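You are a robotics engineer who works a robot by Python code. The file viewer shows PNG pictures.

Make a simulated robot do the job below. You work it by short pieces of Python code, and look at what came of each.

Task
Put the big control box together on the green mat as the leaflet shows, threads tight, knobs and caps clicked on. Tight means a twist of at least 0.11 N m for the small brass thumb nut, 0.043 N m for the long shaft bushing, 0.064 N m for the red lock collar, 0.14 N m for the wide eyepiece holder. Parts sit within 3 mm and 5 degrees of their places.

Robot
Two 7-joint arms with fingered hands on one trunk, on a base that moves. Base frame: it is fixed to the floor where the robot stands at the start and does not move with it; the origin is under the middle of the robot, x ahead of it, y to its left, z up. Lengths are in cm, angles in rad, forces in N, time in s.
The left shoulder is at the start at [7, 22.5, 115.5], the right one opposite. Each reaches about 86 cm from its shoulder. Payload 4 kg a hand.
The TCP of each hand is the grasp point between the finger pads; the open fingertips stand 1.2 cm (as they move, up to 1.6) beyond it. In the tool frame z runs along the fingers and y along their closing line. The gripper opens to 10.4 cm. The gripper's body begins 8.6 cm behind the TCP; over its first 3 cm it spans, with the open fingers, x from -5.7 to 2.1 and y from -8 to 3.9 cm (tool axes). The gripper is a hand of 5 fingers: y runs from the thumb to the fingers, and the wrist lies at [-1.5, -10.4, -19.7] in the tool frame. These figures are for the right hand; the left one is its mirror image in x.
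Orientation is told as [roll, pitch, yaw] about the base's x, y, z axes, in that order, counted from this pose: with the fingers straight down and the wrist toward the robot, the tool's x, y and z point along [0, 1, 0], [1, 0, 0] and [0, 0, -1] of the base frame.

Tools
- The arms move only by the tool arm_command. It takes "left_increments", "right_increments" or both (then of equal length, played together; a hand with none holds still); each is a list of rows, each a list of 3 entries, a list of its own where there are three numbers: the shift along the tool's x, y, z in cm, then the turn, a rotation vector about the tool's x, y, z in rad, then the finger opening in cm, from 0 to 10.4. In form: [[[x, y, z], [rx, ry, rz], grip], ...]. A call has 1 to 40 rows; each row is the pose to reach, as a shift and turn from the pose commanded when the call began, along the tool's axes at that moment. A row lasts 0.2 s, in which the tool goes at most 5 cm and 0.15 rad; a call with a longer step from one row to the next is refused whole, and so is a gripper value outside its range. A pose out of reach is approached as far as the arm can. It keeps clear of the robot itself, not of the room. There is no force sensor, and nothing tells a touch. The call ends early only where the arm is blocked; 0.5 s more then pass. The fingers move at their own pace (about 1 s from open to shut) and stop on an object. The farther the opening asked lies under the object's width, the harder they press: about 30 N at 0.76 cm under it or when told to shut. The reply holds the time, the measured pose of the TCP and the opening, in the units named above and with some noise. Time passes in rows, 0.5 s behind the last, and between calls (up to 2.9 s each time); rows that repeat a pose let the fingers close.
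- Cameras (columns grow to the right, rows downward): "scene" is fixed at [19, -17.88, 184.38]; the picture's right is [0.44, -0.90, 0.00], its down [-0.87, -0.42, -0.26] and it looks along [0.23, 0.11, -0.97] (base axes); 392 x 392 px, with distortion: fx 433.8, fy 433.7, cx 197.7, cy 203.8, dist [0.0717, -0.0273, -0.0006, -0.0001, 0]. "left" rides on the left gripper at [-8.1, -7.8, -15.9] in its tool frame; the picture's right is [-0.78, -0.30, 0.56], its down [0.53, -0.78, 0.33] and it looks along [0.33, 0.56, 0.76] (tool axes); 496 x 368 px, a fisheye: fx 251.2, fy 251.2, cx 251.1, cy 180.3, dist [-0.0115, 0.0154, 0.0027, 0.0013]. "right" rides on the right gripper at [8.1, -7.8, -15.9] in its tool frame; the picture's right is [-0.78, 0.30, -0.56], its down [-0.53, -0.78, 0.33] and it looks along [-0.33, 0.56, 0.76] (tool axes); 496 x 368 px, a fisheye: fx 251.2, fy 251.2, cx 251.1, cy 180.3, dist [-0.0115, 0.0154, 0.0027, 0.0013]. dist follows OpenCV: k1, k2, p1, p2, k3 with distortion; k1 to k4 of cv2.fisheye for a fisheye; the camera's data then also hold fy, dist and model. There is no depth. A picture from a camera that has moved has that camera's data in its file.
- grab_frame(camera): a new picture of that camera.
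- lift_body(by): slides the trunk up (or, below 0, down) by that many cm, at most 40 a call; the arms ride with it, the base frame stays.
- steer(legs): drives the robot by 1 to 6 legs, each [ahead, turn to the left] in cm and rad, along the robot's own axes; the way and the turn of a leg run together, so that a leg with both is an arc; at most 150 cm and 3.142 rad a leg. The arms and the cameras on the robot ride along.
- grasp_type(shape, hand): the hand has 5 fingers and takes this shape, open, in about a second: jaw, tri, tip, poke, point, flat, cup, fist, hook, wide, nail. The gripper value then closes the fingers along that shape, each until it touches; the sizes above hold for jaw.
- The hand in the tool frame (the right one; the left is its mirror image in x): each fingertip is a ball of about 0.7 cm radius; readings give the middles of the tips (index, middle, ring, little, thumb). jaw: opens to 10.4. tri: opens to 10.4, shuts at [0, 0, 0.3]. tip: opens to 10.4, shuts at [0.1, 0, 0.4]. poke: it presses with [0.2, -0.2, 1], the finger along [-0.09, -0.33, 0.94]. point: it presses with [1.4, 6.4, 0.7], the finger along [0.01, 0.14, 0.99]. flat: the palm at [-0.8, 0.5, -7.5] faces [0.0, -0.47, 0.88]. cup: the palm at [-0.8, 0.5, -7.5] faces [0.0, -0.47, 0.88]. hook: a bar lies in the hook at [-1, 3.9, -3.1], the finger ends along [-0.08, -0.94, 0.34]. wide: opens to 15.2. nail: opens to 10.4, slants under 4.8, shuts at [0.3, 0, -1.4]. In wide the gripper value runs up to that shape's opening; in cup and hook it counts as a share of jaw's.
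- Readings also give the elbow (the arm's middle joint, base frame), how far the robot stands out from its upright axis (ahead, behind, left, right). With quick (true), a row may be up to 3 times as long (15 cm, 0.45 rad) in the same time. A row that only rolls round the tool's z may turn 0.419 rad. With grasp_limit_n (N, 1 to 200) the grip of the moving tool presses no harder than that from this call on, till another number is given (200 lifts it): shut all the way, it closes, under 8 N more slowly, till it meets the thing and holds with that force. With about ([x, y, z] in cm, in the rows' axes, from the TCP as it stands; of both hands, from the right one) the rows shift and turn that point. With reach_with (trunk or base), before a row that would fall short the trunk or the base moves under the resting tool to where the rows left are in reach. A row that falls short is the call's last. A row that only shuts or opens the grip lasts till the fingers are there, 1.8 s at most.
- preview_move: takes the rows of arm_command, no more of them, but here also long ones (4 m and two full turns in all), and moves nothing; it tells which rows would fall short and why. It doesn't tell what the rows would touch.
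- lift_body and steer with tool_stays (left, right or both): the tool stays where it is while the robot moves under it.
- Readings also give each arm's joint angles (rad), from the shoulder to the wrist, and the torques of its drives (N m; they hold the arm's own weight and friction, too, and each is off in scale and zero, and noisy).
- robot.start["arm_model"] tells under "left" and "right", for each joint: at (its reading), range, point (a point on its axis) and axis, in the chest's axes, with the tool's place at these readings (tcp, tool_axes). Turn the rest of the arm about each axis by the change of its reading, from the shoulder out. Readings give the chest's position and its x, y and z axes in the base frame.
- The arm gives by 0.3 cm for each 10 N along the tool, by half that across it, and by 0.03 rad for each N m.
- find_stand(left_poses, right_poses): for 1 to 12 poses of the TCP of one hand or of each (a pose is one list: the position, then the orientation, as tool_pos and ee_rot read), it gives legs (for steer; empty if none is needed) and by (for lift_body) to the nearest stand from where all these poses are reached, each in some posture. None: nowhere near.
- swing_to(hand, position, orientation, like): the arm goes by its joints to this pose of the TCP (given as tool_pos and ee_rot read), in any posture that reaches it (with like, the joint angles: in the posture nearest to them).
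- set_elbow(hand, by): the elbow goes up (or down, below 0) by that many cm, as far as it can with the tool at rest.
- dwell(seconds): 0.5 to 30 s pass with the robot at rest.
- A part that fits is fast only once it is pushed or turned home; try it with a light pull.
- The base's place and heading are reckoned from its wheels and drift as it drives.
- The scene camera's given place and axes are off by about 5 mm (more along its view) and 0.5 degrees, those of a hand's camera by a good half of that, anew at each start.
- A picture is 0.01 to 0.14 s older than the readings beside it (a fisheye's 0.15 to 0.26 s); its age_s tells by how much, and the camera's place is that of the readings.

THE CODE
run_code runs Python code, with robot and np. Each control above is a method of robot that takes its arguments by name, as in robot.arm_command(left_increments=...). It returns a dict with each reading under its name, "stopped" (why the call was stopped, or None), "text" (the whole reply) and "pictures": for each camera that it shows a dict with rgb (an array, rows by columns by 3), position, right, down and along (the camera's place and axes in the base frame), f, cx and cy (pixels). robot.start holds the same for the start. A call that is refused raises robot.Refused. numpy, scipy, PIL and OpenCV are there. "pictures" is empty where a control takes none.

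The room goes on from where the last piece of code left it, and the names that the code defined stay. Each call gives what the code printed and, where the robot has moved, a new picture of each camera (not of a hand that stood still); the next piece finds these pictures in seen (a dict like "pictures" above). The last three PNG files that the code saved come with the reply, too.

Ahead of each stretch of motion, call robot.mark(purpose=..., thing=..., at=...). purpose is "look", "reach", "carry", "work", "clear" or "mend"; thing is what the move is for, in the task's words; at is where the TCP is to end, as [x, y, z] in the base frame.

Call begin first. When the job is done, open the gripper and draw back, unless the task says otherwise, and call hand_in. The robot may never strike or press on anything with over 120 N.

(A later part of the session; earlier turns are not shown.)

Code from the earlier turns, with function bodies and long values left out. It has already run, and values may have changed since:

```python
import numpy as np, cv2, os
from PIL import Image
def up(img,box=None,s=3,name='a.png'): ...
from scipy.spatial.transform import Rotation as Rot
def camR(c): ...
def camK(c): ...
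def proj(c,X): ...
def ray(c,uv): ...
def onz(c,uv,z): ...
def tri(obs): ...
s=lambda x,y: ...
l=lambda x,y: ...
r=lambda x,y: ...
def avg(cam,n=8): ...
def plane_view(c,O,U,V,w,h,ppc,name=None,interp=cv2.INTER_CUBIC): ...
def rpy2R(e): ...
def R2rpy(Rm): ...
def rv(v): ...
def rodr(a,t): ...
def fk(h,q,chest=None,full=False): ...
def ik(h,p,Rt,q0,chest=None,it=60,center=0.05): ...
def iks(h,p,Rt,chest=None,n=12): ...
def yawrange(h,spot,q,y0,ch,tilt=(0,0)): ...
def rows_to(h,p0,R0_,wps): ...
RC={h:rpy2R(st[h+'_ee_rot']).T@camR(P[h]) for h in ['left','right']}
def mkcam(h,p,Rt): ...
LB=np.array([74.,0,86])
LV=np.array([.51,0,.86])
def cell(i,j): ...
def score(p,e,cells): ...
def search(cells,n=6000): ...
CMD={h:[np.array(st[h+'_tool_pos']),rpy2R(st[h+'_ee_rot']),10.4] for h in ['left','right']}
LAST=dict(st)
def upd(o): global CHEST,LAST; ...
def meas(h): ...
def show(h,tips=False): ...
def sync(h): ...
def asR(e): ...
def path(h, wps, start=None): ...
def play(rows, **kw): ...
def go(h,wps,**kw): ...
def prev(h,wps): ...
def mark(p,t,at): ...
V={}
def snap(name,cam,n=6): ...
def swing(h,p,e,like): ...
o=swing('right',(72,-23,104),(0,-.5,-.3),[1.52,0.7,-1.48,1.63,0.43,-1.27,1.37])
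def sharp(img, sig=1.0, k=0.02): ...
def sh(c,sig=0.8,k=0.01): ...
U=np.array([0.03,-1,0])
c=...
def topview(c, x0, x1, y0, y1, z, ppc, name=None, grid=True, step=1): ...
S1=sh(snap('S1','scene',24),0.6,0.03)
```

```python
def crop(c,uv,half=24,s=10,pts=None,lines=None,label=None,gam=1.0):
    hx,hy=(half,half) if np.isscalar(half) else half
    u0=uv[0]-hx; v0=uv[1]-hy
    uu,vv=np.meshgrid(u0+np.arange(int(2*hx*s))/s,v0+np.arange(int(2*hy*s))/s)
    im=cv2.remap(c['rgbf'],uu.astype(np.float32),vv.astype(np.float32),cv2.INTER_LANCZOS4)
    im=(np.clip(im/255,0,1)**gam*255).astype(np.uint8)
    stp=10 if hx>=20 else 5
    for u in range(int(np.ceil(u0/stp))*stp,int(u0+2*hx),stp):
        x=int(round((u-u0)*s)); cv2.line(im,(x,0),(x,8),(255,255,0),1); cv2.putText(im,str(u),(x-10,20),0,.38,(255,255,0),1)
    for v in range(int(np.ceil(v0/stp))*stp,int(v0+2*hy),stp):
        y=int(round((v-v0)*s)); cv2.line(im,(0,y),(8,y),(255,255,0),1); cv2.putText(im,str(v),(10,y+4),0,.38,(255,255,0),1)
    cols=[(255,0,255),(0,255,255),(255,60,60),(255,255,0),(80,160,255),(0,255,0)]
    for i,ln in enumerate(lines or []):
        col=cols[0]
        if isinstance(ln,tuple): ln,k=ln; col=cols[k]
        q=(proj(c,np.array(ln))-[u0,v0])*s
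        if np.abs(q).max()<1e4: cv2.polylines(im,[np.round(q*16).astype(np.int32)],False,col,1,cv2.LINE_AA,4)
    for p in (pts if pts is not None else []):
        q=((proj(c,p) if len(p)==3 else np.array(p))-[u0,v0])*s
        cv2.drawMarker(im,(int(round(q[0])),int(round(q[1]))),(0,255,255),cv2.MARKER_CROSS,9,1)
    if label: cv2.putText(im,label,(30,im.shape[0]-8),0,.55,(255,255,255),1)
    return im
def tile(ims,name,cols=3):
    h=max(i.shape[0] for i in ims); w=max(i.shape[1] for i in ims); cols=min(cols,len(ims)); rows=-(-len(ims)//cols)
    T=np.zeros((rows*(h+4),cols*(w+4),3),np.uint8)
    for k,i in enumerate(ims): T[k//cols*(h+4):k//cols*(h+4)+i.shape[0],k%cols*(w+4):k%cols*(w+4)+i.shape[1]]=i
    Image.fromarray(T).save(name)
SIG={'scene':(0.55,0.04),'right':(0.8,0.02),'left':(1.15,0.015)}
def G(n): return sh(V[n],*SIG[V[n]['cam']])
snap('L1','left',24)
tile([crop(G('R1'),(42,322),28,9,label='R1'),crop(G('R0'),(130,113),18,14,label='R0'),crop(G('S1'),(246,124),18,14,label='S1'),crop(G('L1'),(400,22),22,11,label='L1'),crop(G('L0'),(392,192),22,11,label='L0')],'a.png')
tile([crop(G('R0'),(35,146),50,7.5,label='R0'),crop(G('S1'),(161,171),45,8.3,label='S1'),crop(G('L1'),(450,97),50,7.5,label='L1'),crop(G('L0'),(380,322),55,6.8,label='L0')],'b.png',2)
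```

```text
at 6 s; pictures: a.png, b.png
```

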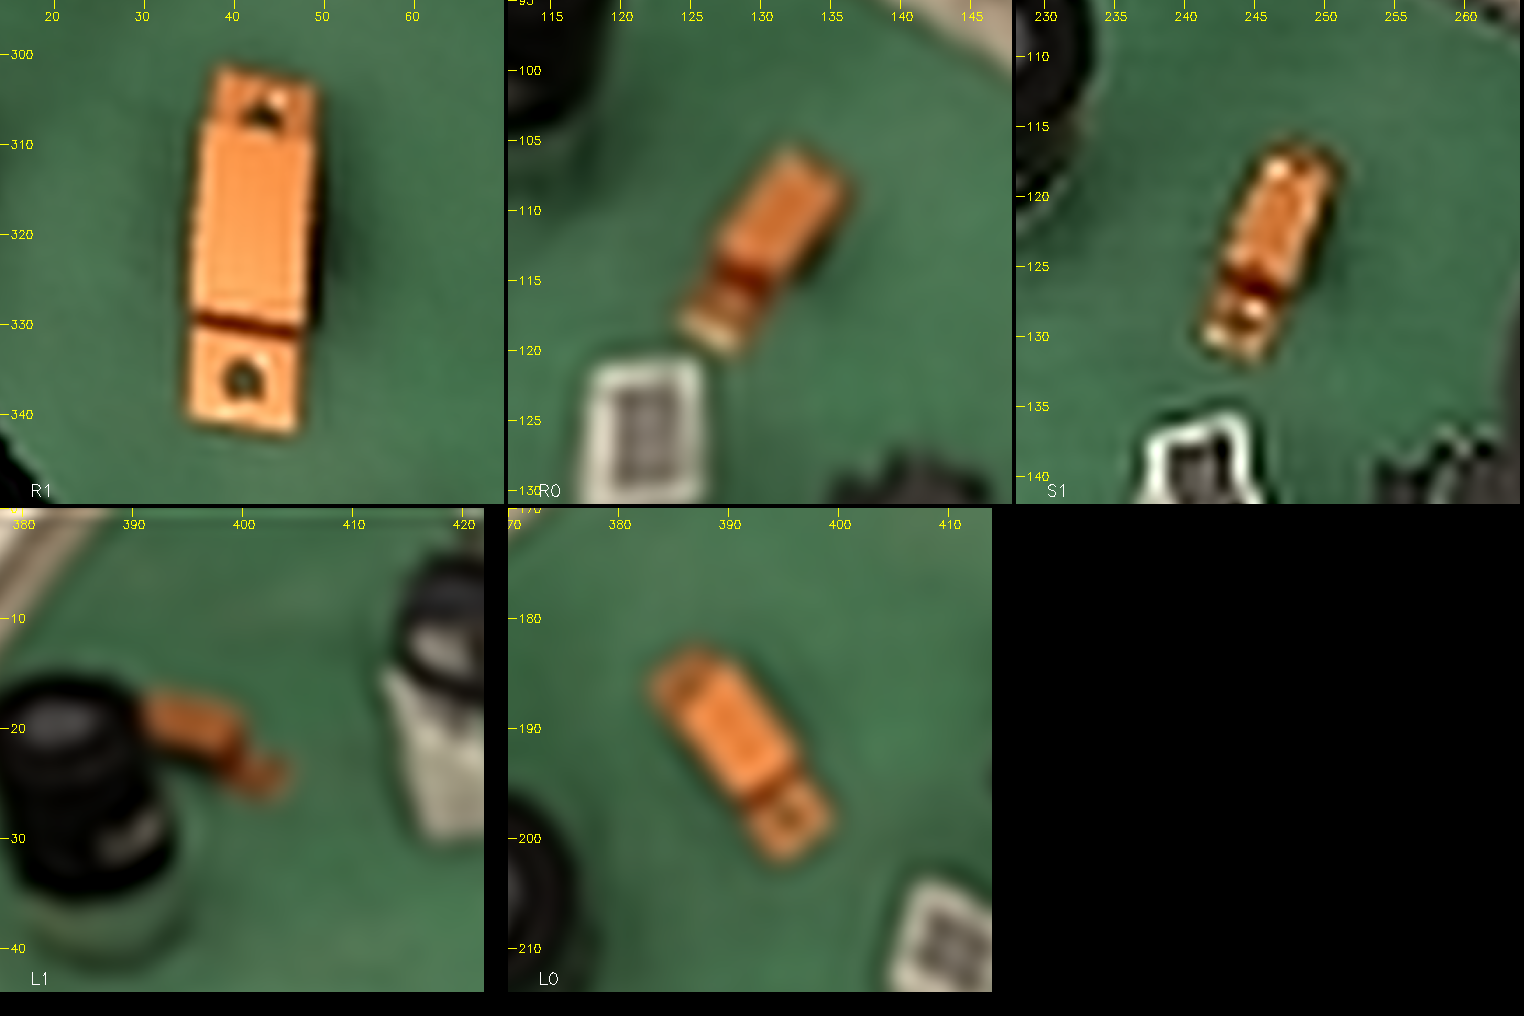

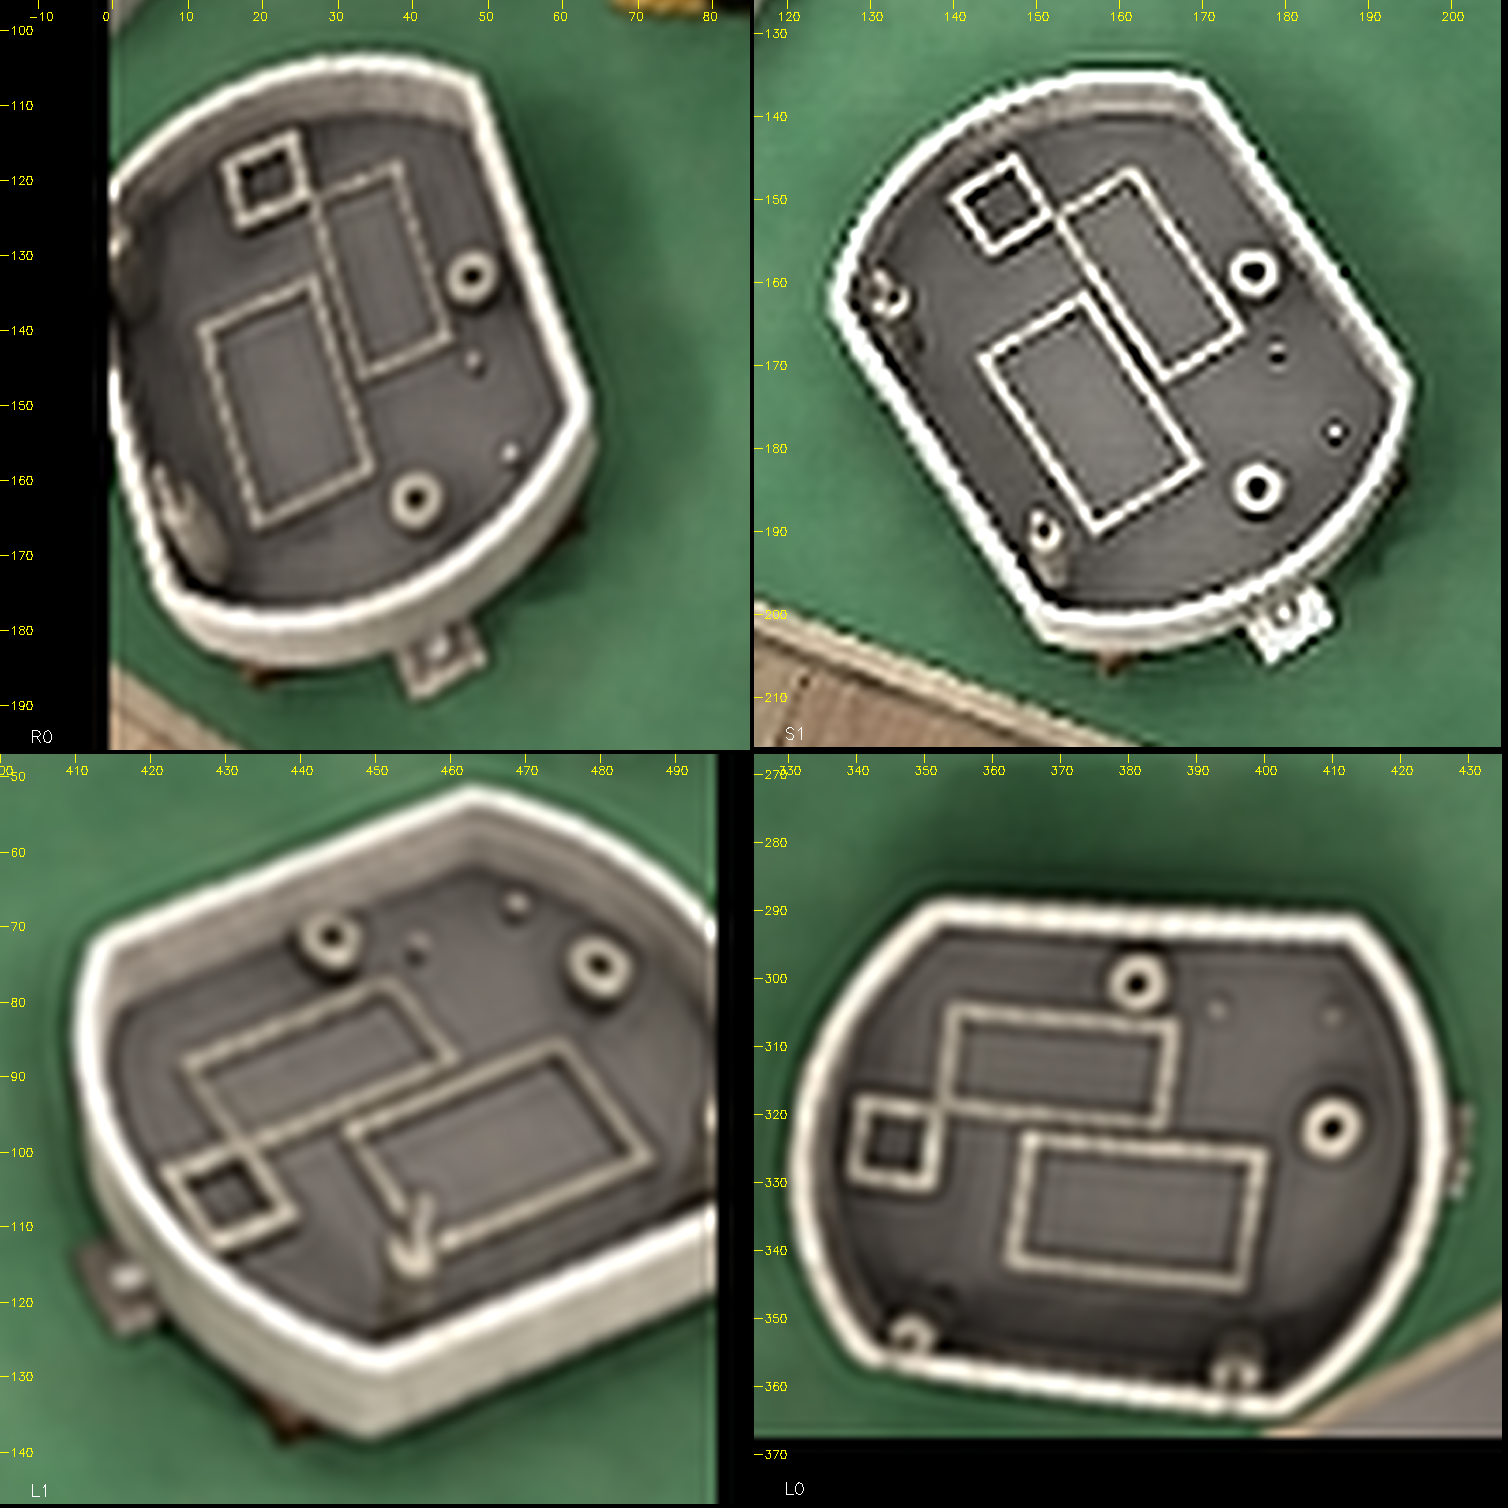

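```python
OBS={}  # feature -> {view: (u,v,sigma)}
def add(view,org,u0,v0,s_,d,sig=0.4):
    for k,(x,y) in d.items(): OBS.setdefault(k,{})[view]=(u0+(x-org[0])/s_,v0+(y-org[1])/s_,sig)
add('R0',(0,0),-15,96,7.5,dict(sW=(471,275),sB=(415,498),p1=(473,358),p2=(510,452),ymp=(397,165),ypp=(448,337),ypm=(367,377),bmp=(313,286),bmm=(203,330),bpm=(257,525),bpp=(370,467),qmp=(295,135),qmm=(227,161),qpm=(243,224),rmp=(473,82),rpp=(583,405)))
add('S1',(754,0),116,126,8.3,dict(sW=(1254,271),sB=(1257,487),p1=(1277,353),p2=(1335,431),ymp=(1131,172),ypp=(1241,328),ypm=(1166,379),bmp=(1084,296),bmm=(983,360),bpm=(1096,531),bpp=(1199,464),qmp=(1015,157),qmm=(954,199),qpm=(993,251),rmp=(1204,85),rpp=(1407,382),rmm=(838,305),rpm=(1048,605)))
add('L1',(0,754),400,47,7.5,dict(sW=(331,936),sB=(600,966),p1=(420,940),p2=(517,902),ymp=(184,1062),ypp=(385,982),ypm=(456,1057),bpp=(556,1043),bmp=(347,1132),bpm=(650,1159),qmp=(167,1172),qmm=(217,1247),qpm=(292,1217),rmp=(98,948),rpp=(475,796),rmm=(378,1358)))
add('L0',(754,754),325,267,6.8,dict(sW=(1136,983),sB=(1332,1128),p1=(1217,1009),p2=(1333,1015),ymp=(954,1010),ypp=(1171,1024),ypm=(1160,1123),bmp=(1028,1138),bmm=(1013,1262),bpm=(1240,1283),bpp=(1261,1157),qmp=(861,1103),qmm=(856,1178),qpm=(928,1183),rmp=(936,911),rpp=(1358,929),rmm=(868,1356),rpm=(1287,1406)))
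def addf(view,f,d,sig=0.6):
    for k,xy in d.items(): OBS.setdefault(k,{})[view]=tuple(f(*xy))+(sig,)
addf('S1',s,dict(w1=(696,487),w2=(668,655),n2=(765,503),ycap=(744,680),wk=(464,281),bcap=(157,453),bk=(257,481),cvB=(275,375),cvW=(341,332),cvS1=(257,252),cvS2=(215,335),leafBL=(472,187)))
addf('S0',s,dict(n1=(887,441),mc=(963,380),leafBR=(941,353)))
addf('L0',l,dict(w1=(883,710),w2=(1038,871),mc=(912,363),leafBR=(874,372),leafBL=(413,714),n1=(949,468),n2=(953,646),wk=(494,797),cvB=(443,1039),cvW=(452,952),cvS1=(330,947),cvS2=(370,1047)))
addf('R0',r,dict(w1=(433,593),w2=(350,842),mc=(801,524),leafBR=(783,487),leafBL=(264,190),n1=(703,575),n2=(524,628),ycap=(461,896),wk=(206,277),cvW=(32,308),leafTR=(1066,98)))
addf('R1',lambda x,y:((x+.5)/3.5-.5,(y+.5)/3.5-.5),dict(mc=(635,1011),leafBR=(575,972),n1=(580,1206),leafTR=(890,218)))
addf('L1',lambda x,y:((x+.5)/3-.5+160,(y+.5)/3-.5),dict(w1=(842,104),n2=(862,46),wk=(559,285),bcap=(717,747),bk=(807,594),cvB=(647,531),cvW=(601,429),cvS1=(448,526),cvS2=(558,608),leafBL=(437,284)))
CAL={'scene':np.zeros(6),'right':np.zeros(6),'left':np.zeros(6)}; VP={}; PTS={}
def corr(c,a,b=None):
    d={k:c[k] for k in c}; M=camR(c); t=a[:3].copy(); w=a[3:].copy()
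    if b is not None: t+=b[:3]; w+=b[3:]
    d['position']=c['position']+M@t; M=M@rv(w); d['right'],d['down'],d['along']=M.T; return d
def C(n,raw=False):
    c=V[n]
    if not raw:
        if 'sharp' not in c: c['sharp']=sharp(c['rgbf'],*SIG[c['cam']])
        c=dict(c); c['rgbf']=c['sharp']
    return corr(c,CAL[c['cam']],VP.get(n))
VSIG=np.array([.05,.05,.05,.002,.002,.002]); ZGROUP={}; ZFIX={}
def ba(verbose=True):
    from scipy.sparse import lil_matrix
    feats=[k for k in OBS if len({('S' if V[v]['cam']=='scene' else v) for v in OBS[k]})>=2]
    views=sorted({v for k in feats for v in OBS[k]}); hv=[v for v in views if V[v]['cam']!='scene']; cams=['scene','right','left']
    for k in feats:
        if k not in PTS: PTS[k]=tri([(C(v,True),np.array(o[:2])) for v,o in OBS[k].items()])[0]
    x0=np.r_[np.concatenate([CAL[c] for c in cams]),np.concatenate([VP.get(v,np.zeros(6)) for v in hv]),np.concatenate([PTS[k] for k in feats])]
    off=18+6*len(hv); fi={k:i for i,k in enumerate(feats)}
    by={v:[(fi[k],)+tuple(OBS[k][v]) for k in feats if v in OBS[k]] for v in views}; by={v:np.array(a) for v,a in by.items()}
    lite={v:{k:V[v][k] for k in ['position','right','down','along','f','fy','cx','cy','dist','model']} for v in views}
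    cs=np.r_[[.5,.5,1.,.009,.009,.009],[.3,.3,.3,.005,.005,.005],[.3,.3,.3,.005,.005,.005]]
    zp=[(fi[a],fi[g[0]]) for g in ZGROUP.values() for a in g[1:] if a in fi and g[0] in fi]
    zf=[(fi[a],z,sg) for a,(z,sg) in ZFIX.items() if a in fi]
    def res(x):
        X=x[off:].reshape(-1,3); out=[]
        for v in views:
            ci=cams.index(V[v]['cam']); b=x[18+6*hv.index(v):][:6] if v in hv else None
            c=corr(lite[v],x[ci*6:ci*6+6],b); a=by[v]
            e=(proj(c,X[a[:,0].astype(int)])-a[:,1:3])/a[:,3:4]
            n=np.linalg.norm(e,axis=1,keepdims=True)+1e-9; out.append((e*np.sqrt(8*(np.sqrt(1+n*n/4)-1))/n).ravel())
        out.append(x[:18]/cs); out.append((x[18:off].reshape(-1,6)/VSIG).ravel())
        out.append(np.array([(X[i,2]-X[j,2])/.02 for i,j in zp])); out.append(np.array([(X[i,2]-z)/sg for i,z,sg in zf]))
        return np.concatenate(out)
    m=len(res(x0)); Sp=lil_matrix((m,len(x0)),dtype=int); k=0
    for v in views:
        ci=cams.index(V[v]['cam'])
        for a in by[v]:
            Sp[k:k+2,ci*6:ci*6+6]=1; Sp[k:k+2,off+3*int(a[0]):off+3*int(a[0])+3]=1
            if v in hv: Sp[k:k+2,18+6*hv.index(v):24+6*hv.index(v)]=1
            k+=2
    for i in range(off): Sp[k,i]=1; k+=1
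    for i,j in zp: Sp[k,off+3*i+2]=1; Sp[k,off+3*j+2]=1; k+=1
    for i,z,sg in zf: Sp[k,off+3*i+2]=1; k+=1
    from scipy.optimize._numdiff import approx_derivative,group_columns
    Sp=Sp.tocsr(); grp=group_columns(Sp); x=x0.copy()
    for it in range(8):
        r_=res(x); J=approx_derivative(res,x,abs_step=1e-5,method='2-point',sparsity=(Sp,grp)); H=(J.T@J).toarray()
        dx=-np.linalg.solve(H+1e-6*np.eye(len(x)),J.T@r_); x=x+dx
        if np.abs(dx).max()<2e-3: break
    cov=np.sqrt(np.diag(np.linalg.inv(H+1e-6*np.eye(len(x)))))
    for i,c in enumerate(cams): CAL[c]=x[i*6:i*6+6]
    for i,v in enumerate(hv): VP[v]=x[18+6*i:24+6*i]
    for k in feats: PTS[k]=x[off+3*fi[k]:off+3*fi[k]+3]
    if verbose:
        for i,c in enumerate(cams): print(c,CAL[c][:3],CAL[c][3:]*1000,'+-',cov[i*6:i*6+3],cov[i*6+3:i*6+6]*1000)
        print('rms',{v:round(float(np.sqrt(np.mean((proj(C(v,True),np.array([PTS[feats[int(i)]] for i in by[v][:,0]]))-by[v][:,1:3])**2))),2) for v in views[-14:]}, 'n',len(feats))
ZGROUP={'w':['w1','w2'],'fr':['ymp','ypp','ypm','bmp','bmm','bpm','bpp'],'rim':['rmp','rpp','rmm','rpm'],'q':['qmp','qmm','qpm'],'s':['sW','sB'],'p':['p1','p2'],'cv':['cvB','cvW','cvS1','cvS2'],'n':['n1','n2']}
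ba()
for k in PTS: print(k,PTS[k])
for v in VP: print(v,VP[v][:3],VP[v][3:]*1000)
```

```text
scene [ 0.516  0.074 -0.029] [ 2.481 13.718 -8.414] +- [0.363 0.389 0.308] [4.11  3.548 2.847]
right [ 0.002  0.262 -0.275] [ 0.078 -1.49   2.308] +- [0.199 0.228 0.19 ] [3.551 3.418 3.214]
left [-0.272 -0.031  0.033] [ 2.964  0.587 -1.576] +- [0.218 0.212 0.197] [2.685 3.333 2.65 ]
rms {'L0': 0.3, 'L1': 0.22, 'R0': 0.25, 'R1': 0.15, 'S0': 0.32, 'S1': 0.18} n 34
sW [50.626  0.926 89.211]
sB [44.947 -2.024 89.21 ]
p1 [48.976 -0.603 88.709]
p2 [47.511 -3.143 88.709]
ymp [52.087  5.593 88.37 ]
ypp [49.198  0.662 88.366]
ypm [46.904  1.819 88.371]
bmp [48.036  5.083 88.367]
bmm [45.086  6.714 88.37 ]
bpm [42.031  1.561 88.371]
bpp [45.043 -0.076 88.371]
qmp [50.812  8.685 88.688]
qmm [48.93   9.653 88.69 ]
qpm [47.979  7.928 88.682]
rmp [54.722  4.707 90.014]
rpp [49.294 -4.52  90.014]
rmm [44.361 10.647 90.017]
rpm [39.056  1.409 90.017]
w1 [ 56.856 -10.829  86.159]
w2 [ 43.319 -14.667  86.159]
n2 [ 57.56  -16.328  87.446]
ycap [ 44.115 -20.786  85.873]
wk [64.176 13.865 87.348]
bcap [40.004 28.709 86.783]
bk [41.422 20.427 87.099]
cvB [49.701 23.291 87.898]
cvW [55.408 20.415 87.899]
cvS1 [58.63  29.918 87.897]
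cvS2 [50.572 29.213 87.898]
leafBL [72.758 17.663 86.368]
n1 [ 66.663 -22.913  87.446]
mc [ 74.707 -26.375  86.406]
leafBR [ 75.936 -23.874  86.544]
leafTR [ 90.989 -22.689 112.366]
L0 [-0.006  0.002 -0.012] [ 0.65   0.416 -0.429]
L1 [-0.001 -0.003  0.013] [-0.176 -0.322  0.177]
R0 [ 0.008 -0.004 -0.   ] [0.791 0.211 0.303]
R1 [-0.008  0.012 -0.008] [-0.778 -0.45   0.067]
at 6 s; pictures: none, as the robot has not moved
```

```python
O_=PTS['leafBL']; LU=PTS['leafBR']-PTS['leafBL']; LU/=np.linalg.norm(LU); LV=PTS['leafTR']-PTS['leafBR']; print(np.linalg.norm(LV)); LV-=LU*(LV@LU); LV/=np.linalg.norm(LV); LN=np.cross(LU,LV); print(LU,LV,LN)
a=plane_view(C('L1'),O_+LV*30,LU,-LV,18,30,30,None,cv2.INTER_LANCZOS4)
b=plane_view(C('L0'),O_+LV*30,LU,-LV,18,30,30,None,cv2.INTER_LANCZOS4)
c_=plane_view(C('S1'),O_+LV*30,LU,-LV,18,30,30,None,cv2.INTER_LANCZOS4)
tile([a,b,c_],'a.png')
```

```text
29.912552683170208
[ 0.076 -0.997  0.004] [0.503 0.042 0.863] [-0.861 -0.064  0.505]
at 6 s; pictures: a.png
```

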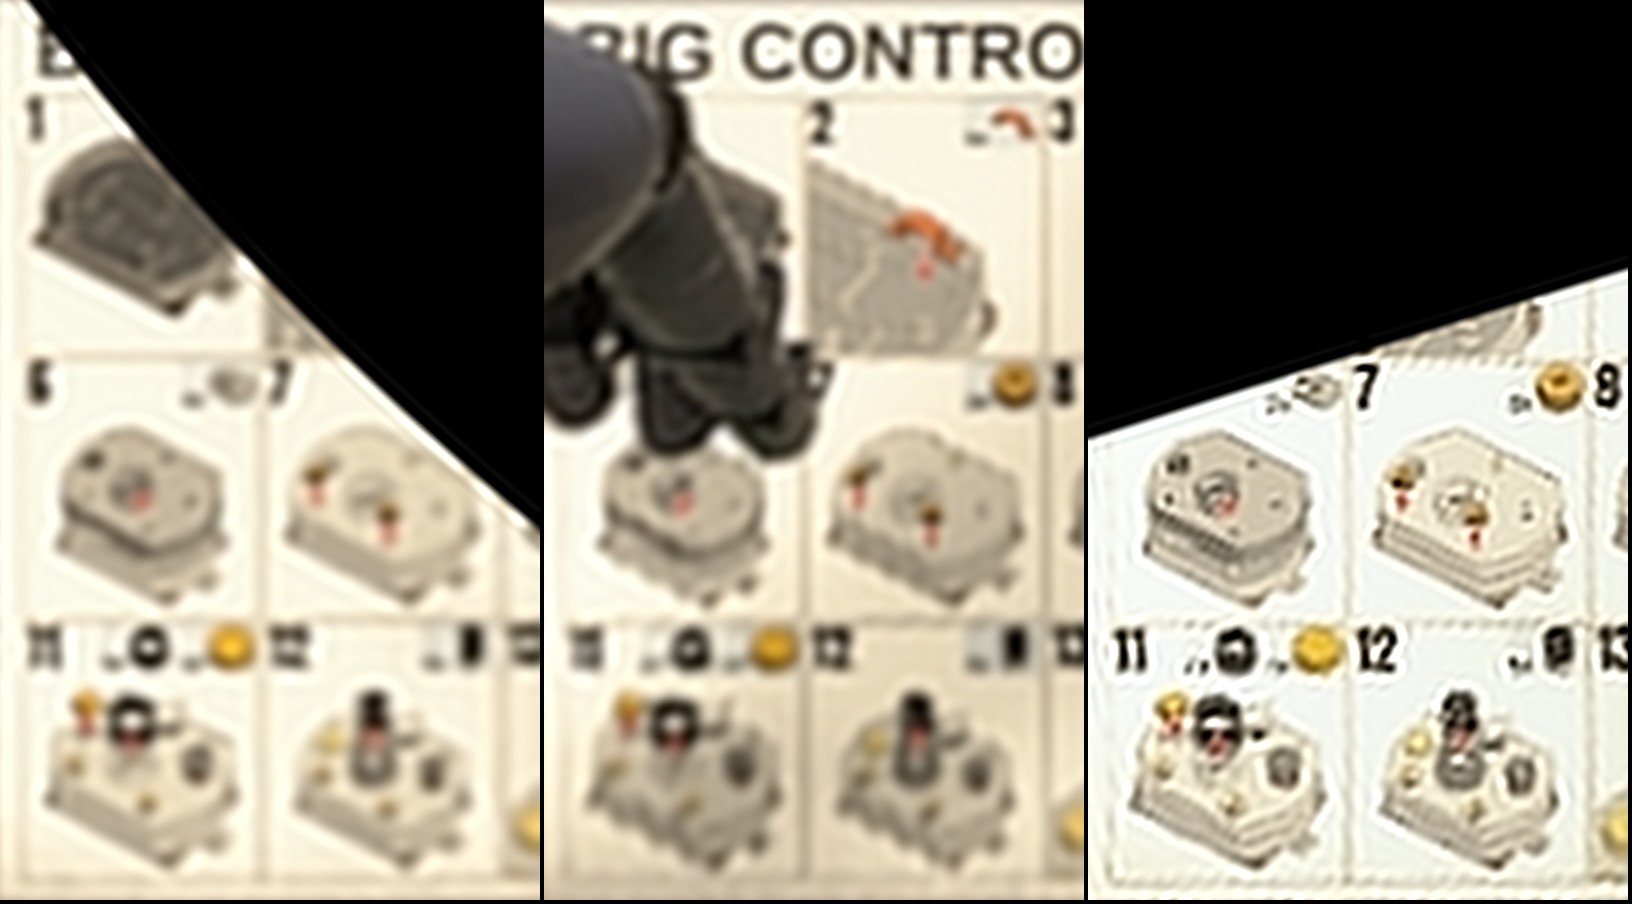

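```python
def shape(h,sname):
    o=robot.grasp_type(shape=sname,hand=h); upd(o); CMD[h][2]=15.2 if sname=='wide' else 10.4; show(h,True); return o
mark('reach','orange bridge',(66.7,-9.7,93))
shape('right','tip')
wp=[((66.7,-9.7,93),(0,0,0.05),3.6)]
if prev('right',wp): go('right',wp); show('right',True)
snap('R2','right',16); snap('L2','left',16); snap('S2','scene',16)
up(np.clip(C('R2')['rgbf'],0,255).astype(np.uint8),None,3,'r.png')
```

```text
right t 7.2 pos [ 71.93 -22.9  104.02] rpy [0.003, -0.499, -0.304] gap 9.75 | err [-0.07  0.1   0.02] [ 3  0 -3] q [ 1.477  0.696 -1.407  1.625  0.414 -1.302  1.325] chest [  0.07   0.   115.34] 
   tips [[0.0, 5.77, 0.08], [-0.89, -0.32, -4.3], [-2.49, -0.8, -5.05], [-3.71, -0.93, -5.44], [0.04, -5.98, 0.22]]
preview right every row is in reach
right t 9.4 pos [66.7  -9.64 93.09] rpy [0.002, -0.002, 0.047] gap 3.53 | err [0.   0.06 0.09] [ 2 -2 -3] q [ 1.412  0.476 -1.405  1.452  0.897 -1.255  0.977] chest [ -0.08   0.05 115.14] 
right t 9.4 pos [66.7  -9.64 93.09] rpy [0.002, -0.002, 0.047] gap 3.53 | err [0.   0.06 0.09] [ 2 -2 -3] q [ 1.412  0.476 -1.405  1.452  0.897 -1.255  0.977] chest [ -0.08   0.05 115.14] 
   tips [[0.05, 1.96, 0.32], [-0.96, -0.46, -4.8], [-2.5, -0.69, -5.64], [-3.63, -0.85, -6.19], [0.08, -2.3, 0.22]]
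at 9 s; pictures: scene, right, r.png
```

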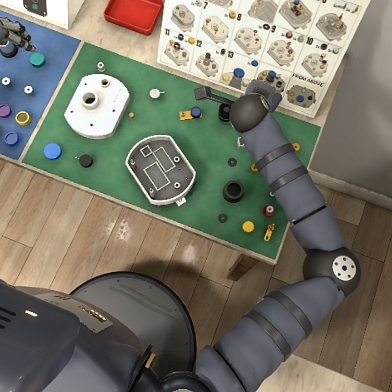

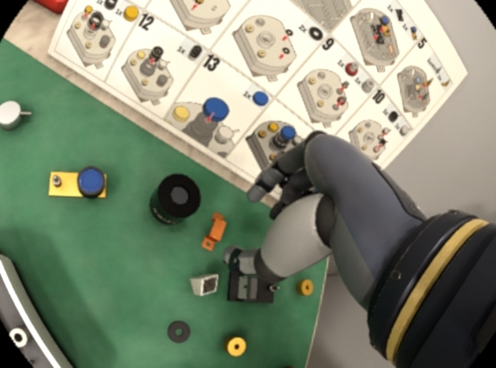

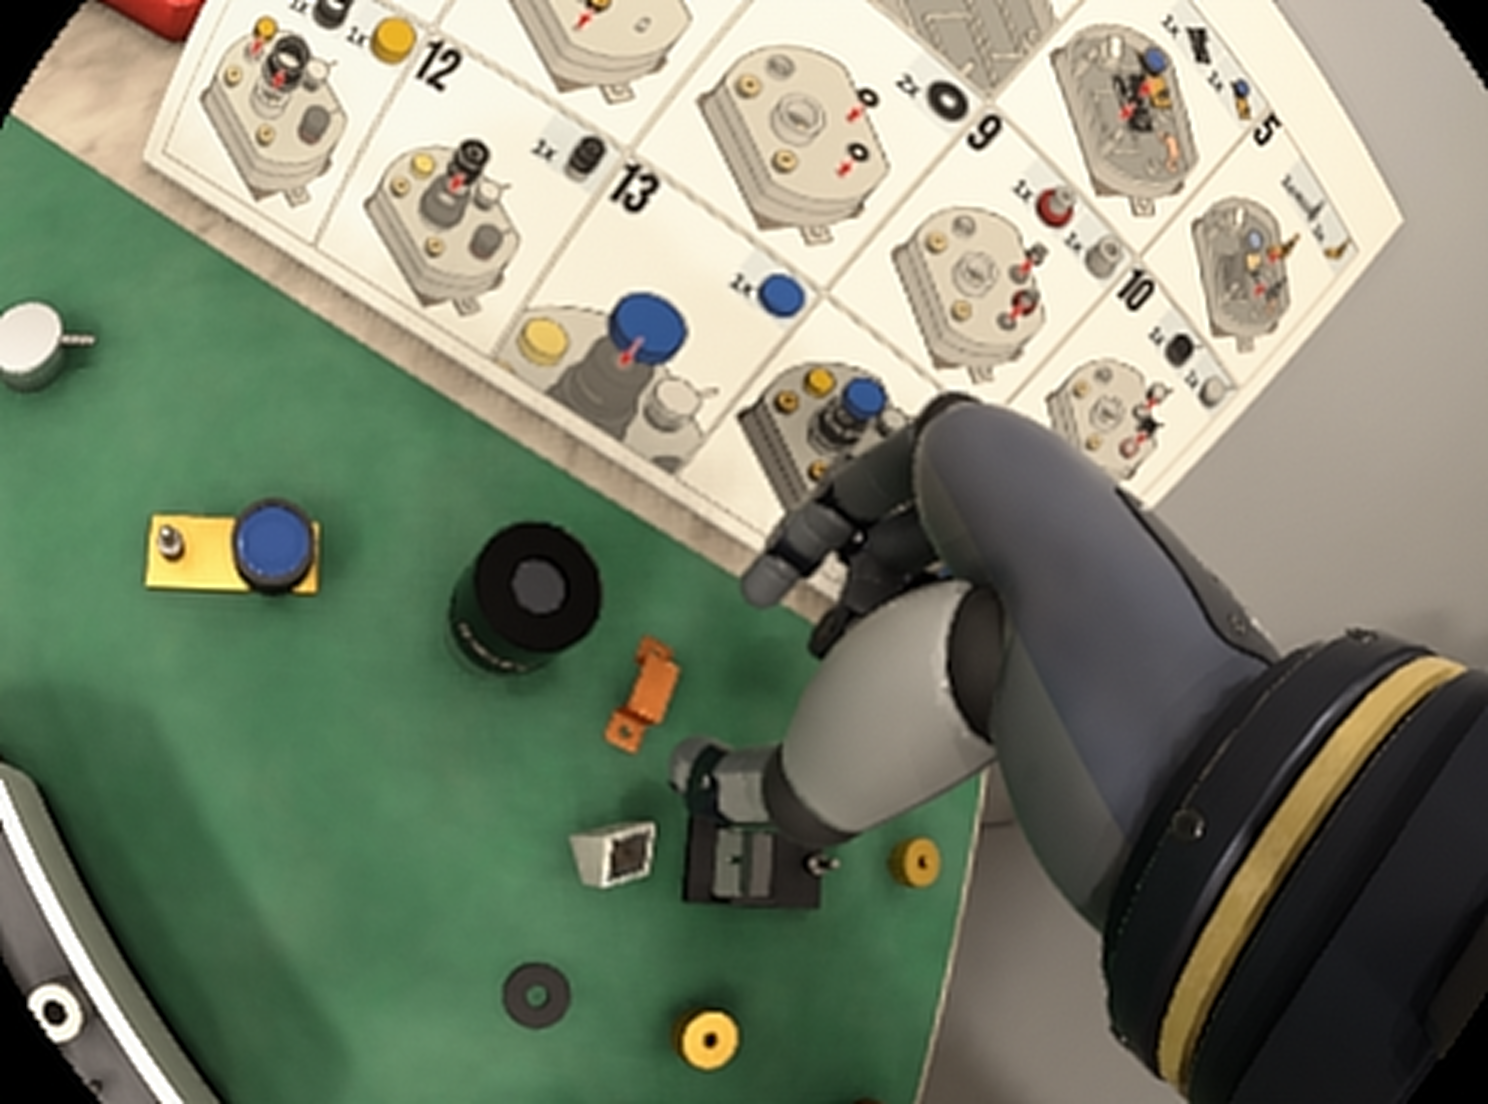

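```python
FE={}  # name -> (normal, size)
GONE=set()
HMASK={}
def handmask(n):
    c=V[n]
    if c['cam']=='scene': return None
    m=np.zeros((368,496),np.uint8)
    poly=np.array([[240,165],[268,150],[312,125],[345,140],[430,205],[496,200],[496,368],[380,368],[360,330],[355,290],[325,255],[275,285],[235,310],[205,305],[215,250],[240,200]])
    if c['cam']=='left': poly[:,0]=502-poly[:,0]
    cv2.fillPoly(m,[poly],1); yy,xx=np.mgrid[:368,:496]; m[np.hypot(xx-251,yy-180)>268]=1
    return m
def basis(nrm):
    nrm=np.array(nrm,float); u=np.cross([1,0,0],nrm) if abs(nrm[0])<.95 else np.cross([0,1,0],nrm); u/=np.linalg.norm(u); return u,np.cross(nrm,u)
def patch(c,X,nrm,size,ppc):
    u,v=basis(nrm); n=int(round(size*ppc/2)); g=np.arange(-n,n+1)/ppc
    Q=X+g[None,:,None]*u+g[:,None,None]*v; m=proj(c,Q).astype(np.float32)
    return cv2.remap(c['rgbf'],m[...,0],m[...,1],cv2.INTER_CUBIC),m
def resol(c,X,nrm):
    u,v=basis(nrm); J=np.array([proj(c,X+.5*u)-proj(c,X-.5*u),proj(c,X+.5*v)-proj(c,X-.5*v)]); return np.linalg.svd(J)[1]
def vis(n,c,m):
    h,w=c['rgbf'].shape[:2]
    if m[...,0].min()<2 or m[...,1].min()<2 or m[...,0].max()>w-3 or m[...,1].max()>h-3: return False
    if n not in HMASK: HMASK[n]=handmask(n)
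    return HMASK[n] is None or HMASK[n][m[...,1].astype(int),m[...,0].astype(int)].mean()<0.02
def match(A,B):
    r_=cv2.matchTemplate(B,A,cv2.TM_CCOEFF_NORMED); _,mx,_,(x,y)=cv2.minMaxLoc(r_)
    if x in (0,r_.shape[1]-1) or y in (0,r_.shape[0]-1): return None,0
    z=r_[y-1:y+2,x-1:x+2].astype(float); g=np.array([z[1,2]-z[1,0],z[2,1]-z[0,1]])/2
    H=np.array([[z[1,2]+z[1,0]-2*z[1,1],(z[2,2]+z[0,0]-z[0,2]-z[2,0])/4],[0,z[2,1]+z[0,1]-2*z[1,1]]]); H[1,0]=H[0,1]
    ev=np.linalg.eigvalsh(-H)
    if ev[0]<=0 or ev[0]/ev[1]<0.12: return None,0
    return np.array([x,y])-np.linalg.solve(H,g)-(np.array(r_.shape[::-1])-1)/2,mx
def track(k,views,search=0.6,thr=0.85,ppc=16,dbg=False):
    nrm,size,ref=FE[k]; X=PTS[k]; u,v=basis(nrm); cr=C(ref,True)
    if ref in OBS.get(k,{}):
        d=ray(cr,np.array(OBS[k][ref][:2])); Xr=cr['position']+d*((X-cr['position'])@nrm)/(d@nrm)
    else:
        Xr=X; OBS.setdefault(k,{})[ref]=tuple(proj(cr,X))+(0.25,)
    A0,m=patch(cr,Xr,nrm,size,ppc); rr=resol(cr,X,nrm)[1]; cnt=0
    for n in views:
        if n==ref: continue
        c=C(n,True); d=X-c['position']
        if d@c['along']/np.linalg.norm(d)<0.4 or -d@np.array(nrm)/np.linalg.norm(d)<0.35: continue
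        if not vis(n,c,patch(c,X,nrm,size,4)[1]): continue
        B,_=patch(c,X,nrm,size+2*search,ppc); rn=resol(c,X,nrm)[1]
        sa=SIG[cr['cam']][0]/rr*ppc; sb=SIG[c['cam']][0]/rn*ppc; A=A0
        if sb>sa*1.05: A=cv2.GaussianBlur(A0,(0,0),np.sqrt(sb*sb-sa*sa))
        elif sa>sb*1.05: B=cv2.GaussianBlur(B,(0,0),np.sqrt(sa*sa-sb*sb))
        s_,mx=match(A,B)
        if dbg: print(k,n,s_,mx)
        if s_ is not None and mx>thr:
            OBS[k][n]=tuple(proj(c,X+(s_[0]*u+s_[1]*v)/ppc))+(0.25,); cnt+=1
    return cnt
UP=np.array([0,0,1.])
# leaflet patches
for i,a in enumerate(np.arange(3,41,4.2)):
    for j,b in enumerate(np.arange(3,27,4.2)):
        X=O_+LU*a+LV*b; best=None
        for n in ['R1','R2']:
            c=C(n,True)
            if vis(n,c,patch(c,X,LN,4,4)[1]):
                q=resol(c,X,LN)[1]
                if best is None or q>best[0]: best=(q,n)
        if best and (i+j)%2==0:
            k='lf%d_%d'%(i,j); PTS[k]=X; FE[k]=(LN,4,best[1])
ALLV=['R0','R1','R2','L0','L1','S0']
for it in range(2):
    for k in FE: track(k,ALLV)
    if it==0:
        addf('R2',lambda x,y:((x+.5)/3-.5,(y+.5)/3-.5),dict(w1=(536,996),n1=(922,862),n2=(710,1040),sW=(55,1012),leafBL=(143,160),leafTR=(1405,220)),0.4)
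    ba()
for k in ['w1','n1','n2','sW','p1','p2','rpp','bpp','mc']: print(k,PTS[k])
p,Rt=meas('right')
im=plane_view(C('R2'),p+Rt@[0,-8,-9],Rt[:,1],Rt[:,2],16,11,70,None,cv2.INTER_LANCZOS4).copy()
for t in [LAST['right_fingertips'][i] for i in (0,4)]: cv2.circle(im,(int((t[1]+8)*70),int((t[2]+9)*70)),49,(255,0,255),1)
for k in range(17): cv2.line(im,(k*70,0),(k*70,770),(255,255,0),1) if k%2==0 else None
for k in range(12): cv2.line(im,(0,k*70),(1120,k*70),(255,255,0),1) if k%2==1 else None
Image.fromarray(im).save('a.png')
tile([crop(C('R2'),(214,231),26,10),crop(C('R2'),(205,285),26,10),crop(C('R2'),(252,286),30,8.6),crop(C('R2'),(78,182),36,7.2),crop(C('R2'),(175,199),32,8.1),crop(C('R2'),(237,346),20,13)],'b.png')
```

```text
scene [ 0.376  0.061 -0.138] [ 2.616 14.786 -9.834] +- [0.299 0.311 0.199] [3.069 2.77  2.124]
right [ 0.117  0.245 -0.313] [ 0.771 -3.748  3.621] +- [0.118 0.17  0.156] [2.346 2.191 2.168]
left [-0.282 -0.108 -0.096] [ 1.478  0.01  -1.037] +- [0.19  0.145 0.134] [2.22  2.529 2.369]
rms {'L0': 0.28, 'L1': 0.22, 'R0': 0.2, 'R1': 0.13, 'R2': 0.08, 'S0': 0.16, 'S1': 0.17} n 55
scene [ 0.368  0.058 -0.14 ] [ 2.545 14.851 -9.844] +- [0.299 0.311 0.199] [3.068 2.769 2.124]
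right [ 0.115  0.248 -0.313] [ 0.843 -3.798  3.624] +- [0.118 0.17  0.156] [2.346 2.19  2.168]
left [-0.28  -0.105 -0.094] [ 1.432  0.029 -1.044] +- [0.19  0.145 0.134] [2.22  2.529 2.369]
rms {'L0': 0.28, 'L1': 0.22, 'R0': 0.2, 'R1': 0.13, 'R2': 0.08, 'S0': 0.15, 'S1': 0.17} n 55
w1 [ 56.775 -10.76   86.322]
n1 [ 66.643 -22.85   87.586]
n2 [ 57.498 -16.282  87.586]
sW [50.557  0.949 89.394]
p1 [48.909 -0.583 88.892]
p2 [47.447 -3.121 88.891]
rpp [49.229 -4.497 90.204]
bpp [44.98  -0.059 88.566]
mc [ 74.719 -26.32   86.47 ]
at 9 s; pictures: a.png, b.png
```

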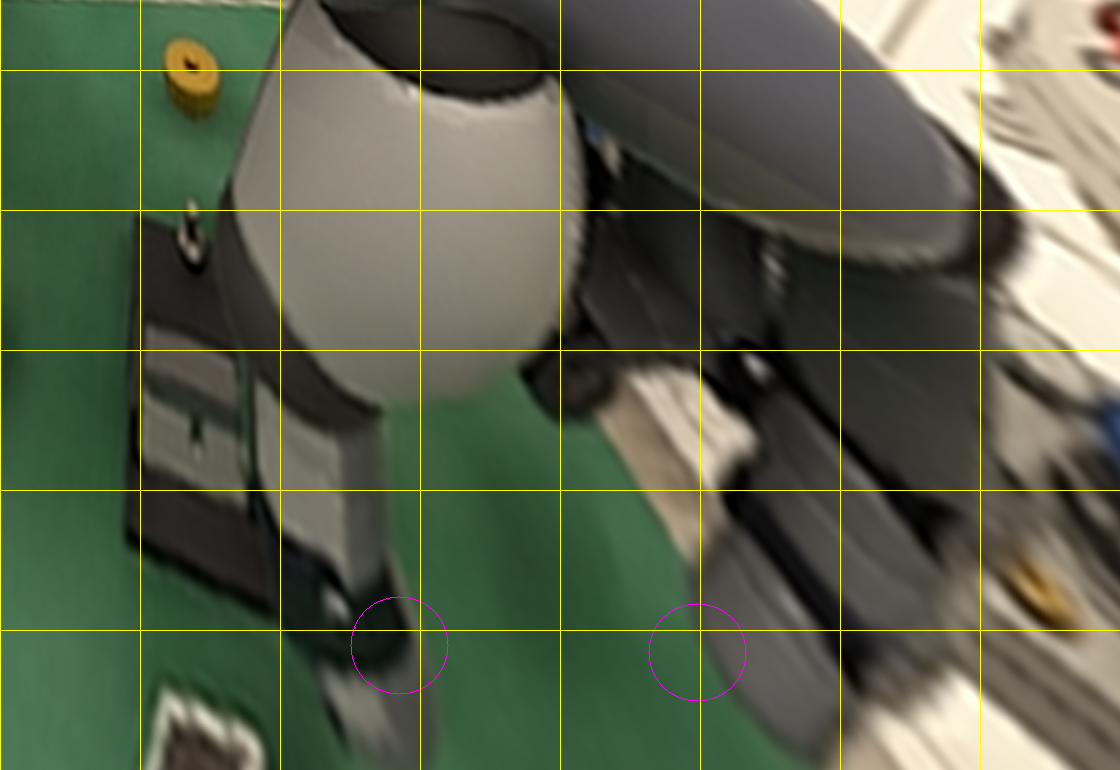

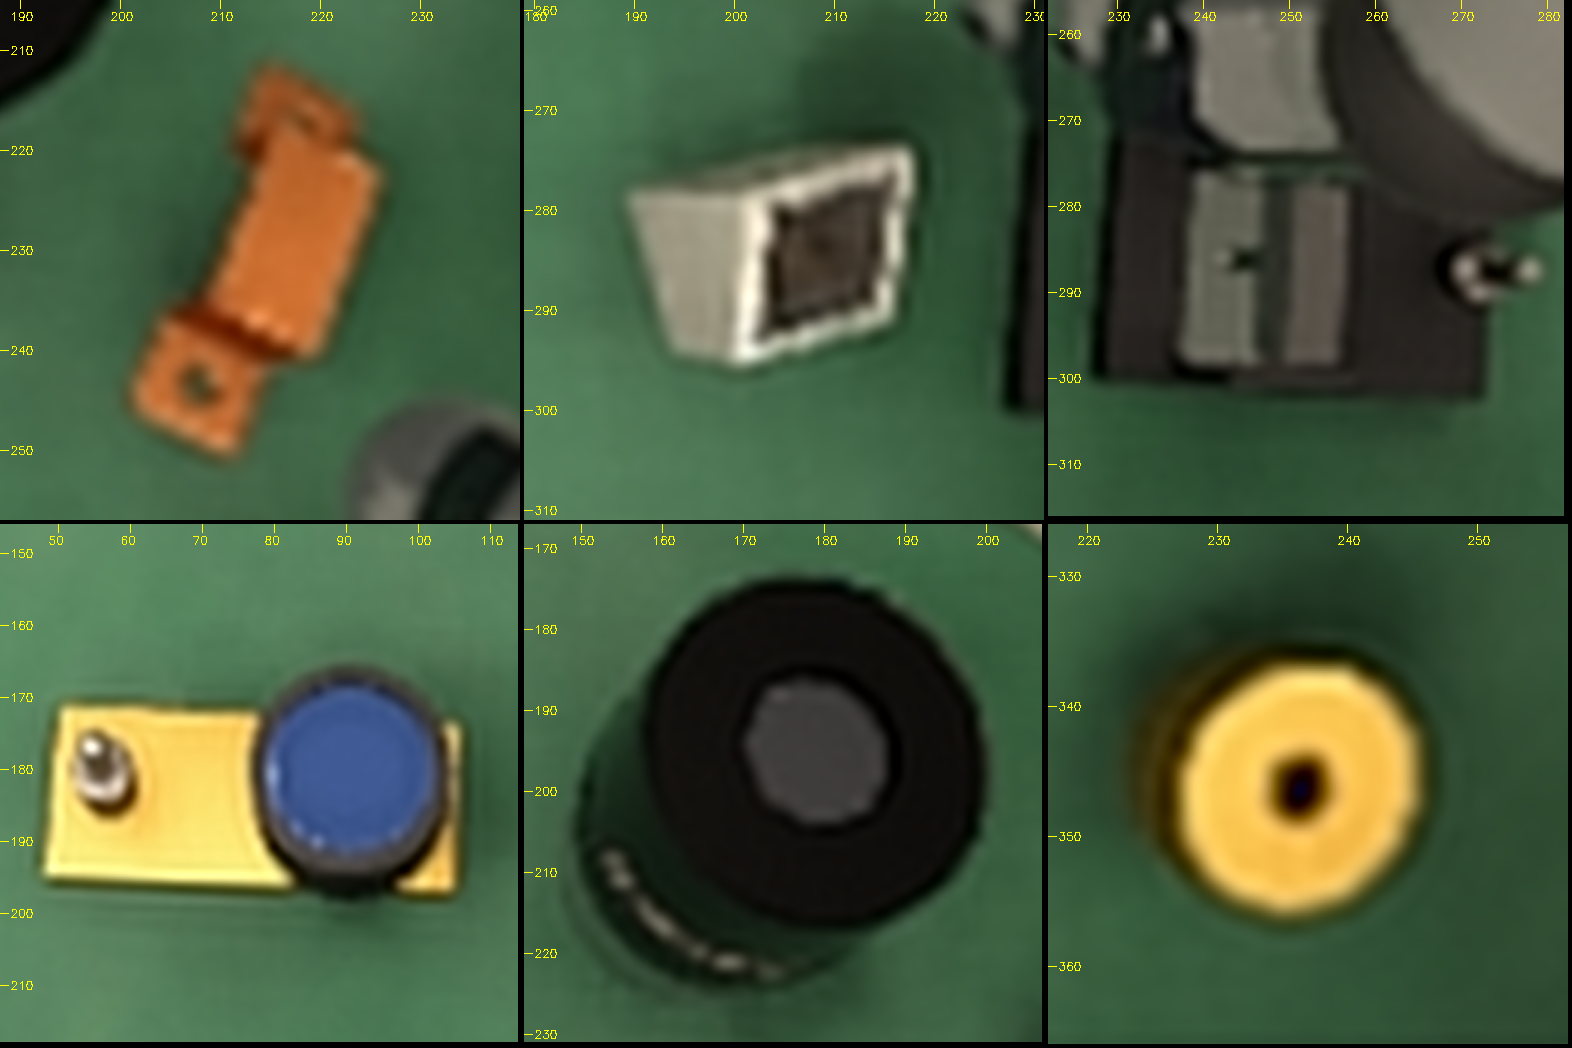

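```python
def circ(cn,rad,nrm=(0,0,1),n=40):
    u,v=basis(np.array(nrm)/np.linalg.norm(nrm)); t=np.linspace(0,2*np.pi,n+1)[:,None]; return np.array(cn)+rad*(np.cos(t)*u+np.sin(t)*v)
def ball(c,X,rad=0.7): return circ(X,rad,X-c['position'])
def tipsW(h,rd=None):
    rd=rd or LAST; p,Rt=np.array(rd[h+'_tool_pos']),rpy2R(rd[h+'_ee_rot']); return p+np.array(rd[h+'_fingertips'])@Rt.T
ims=[]
for n,uv in [('R2',(250,225)),('R1',(245,230))]:
    c=C(n); T=tipsW('right',V[n]['read']); ims.append(crop(c,uv,(50,75) if n=='R1' else (50,55),7,lines=[ball(c,t) for t in T],gam=0.6))
tile(ims,'a.png')
add('R2',(0,0),188,205,10,dict(c_a=(130,402),c_b=(237,462),c_c=(272,62),c_h1=(202,385),ct_a=(205,305),ct_b=(320,358),ct_c=(383,172)))
add('R1',(0,0),14,294,9,dict(c_a=(187,420),c_b=(298,434),c_c=(217,64),c_h1=(242,380),ct_a=(190,308),ct_b=(303,322),ct_c=(316,140)))
ba(False)
for k in ['c_a','c_b','c_c','c_h1','ct_a','ct_b','ct_c']: print(k,PTS[k],[np.round(proj(C(v,True),PTS[k])-OBS[k][v][:2],1) for v in OBS[k]])
```

```text
c_a [65.333 -9.251 86.276] [array([-0.1,  0.4]), array([-0. , -0.4])]
c_b [ 65.388 -10.478  86.366] [array([ 0. , -0.1]), array([0. , 0.1])]
c_c [69.3   -8.967 86.453] [array([ 0. , -0.1]), array([0. , 0.1])]
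c_h1 [65.857 -9.799 86.412] [array([-0. ,  0.2]), array([-0. , -0.2])]
ct_a [66.297 -9.187 87.289] [array([-0.,  0.]), array([-0., -0.])]
ct_b [ 66.392 -10.413  87.472] [array([ 0. , -0.1]), array([0. , 0.1])]
ct_c [ 68.488 -10.266  87.343] [array([-0. ,  0.2]), array([-0. , -0.2])]
at 9 s; pictures: a.png
```

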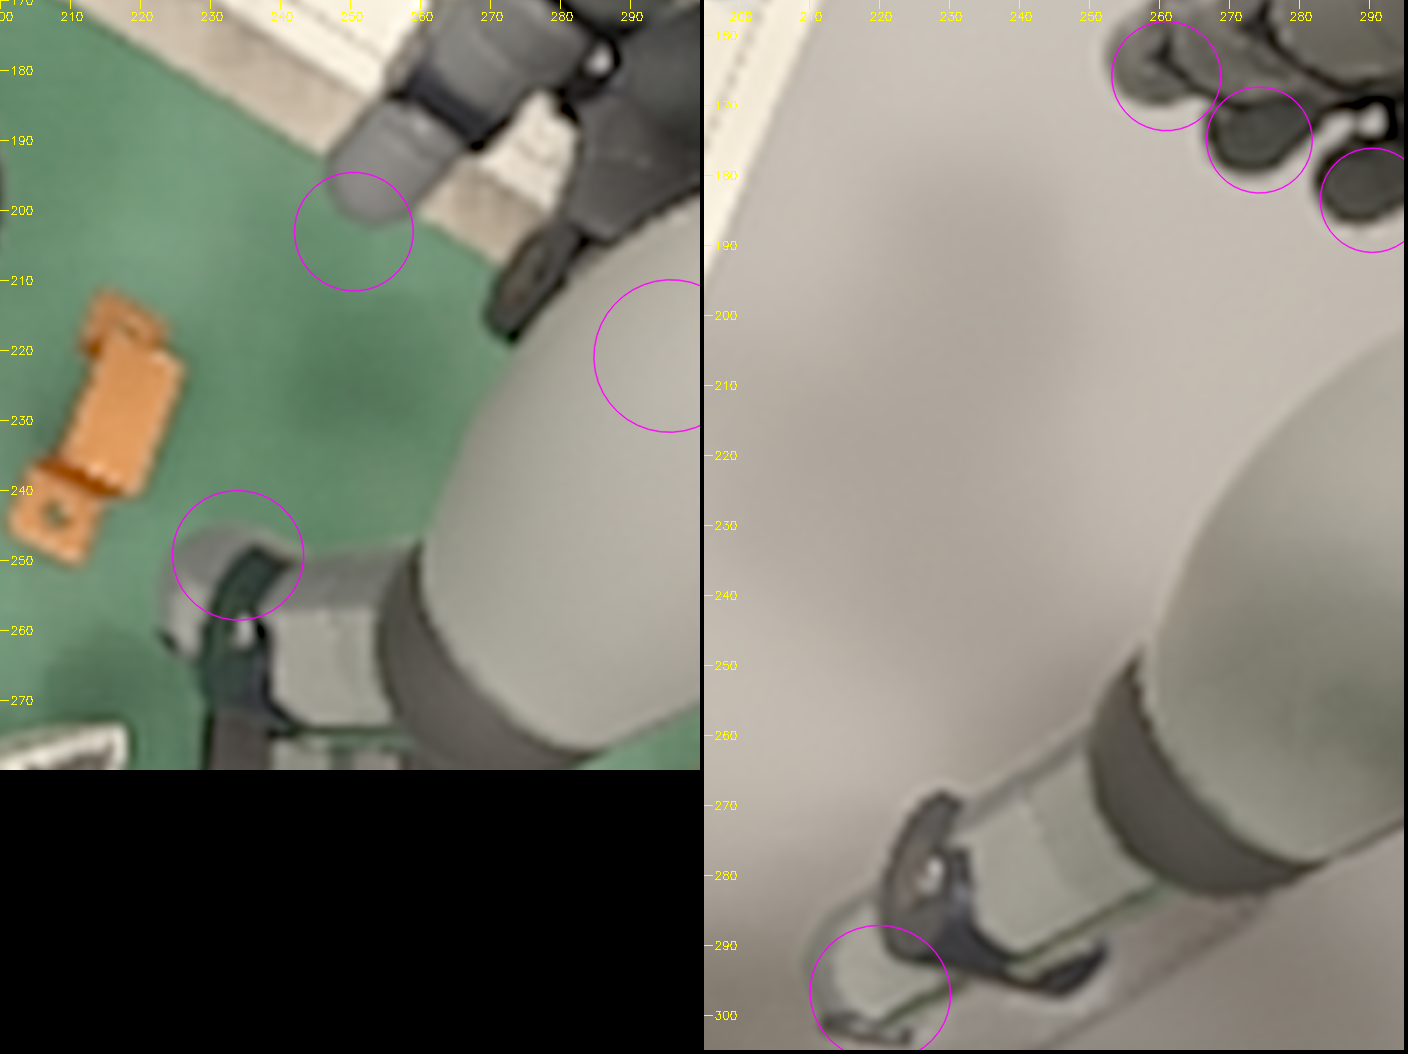

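```python
def rest(t=0.5):
    o=robot.dwell(seconds=t); upd(o); return o
c=snap('R2b','right',16); print(c['position'],V['R2']['position'],c['age_s'],V['R2']['age_s'])
print(np.abs(c['rgbf']-V['R2']['rgbf']).mean())
rest(); show('right',True)
c=snap('R2c','right',16); print(c['position'],np.abs(c['rgbf']-V['R2b']['rgbf']).mean())
ims=[]
for n in ['R2b','R2c']:
    c=C(n); T=tipsW('right',V[n]['read']); ims.append(crop(c,(250,225),(50,55),7,lines=[ball(c,t) for t in T],gam=0.6))
tile(ims,'a.png')
```

```text
[ 58.61  -2.05 109.01] [ 58.61  -2.05 109.01] 0.24 0.24
1.6432583
right t 9.9 pos [66.72 -9.63 93.01] rpy [0.002, -0.002, 0.047] gap 3.45 | err [0.02 0.07 0.01] [ 2 -2 -3] q [ 1.412  0.476 -1.405  1.45   0.897 -1.255  0.976] chest [ -0.07   0.06 115.14] 
   tips [[-0.04, 2.39, 0.4], [-0.87, -0.39, -4.76], [-2.51, -0.69, -5.47], [-3.63, -0.85, -6.19], [-0.06, -2.7, 0.19]]
[ 58.63  -2.03 109.06] 2.788358
at 10 s; pictures: scene, a.png
```

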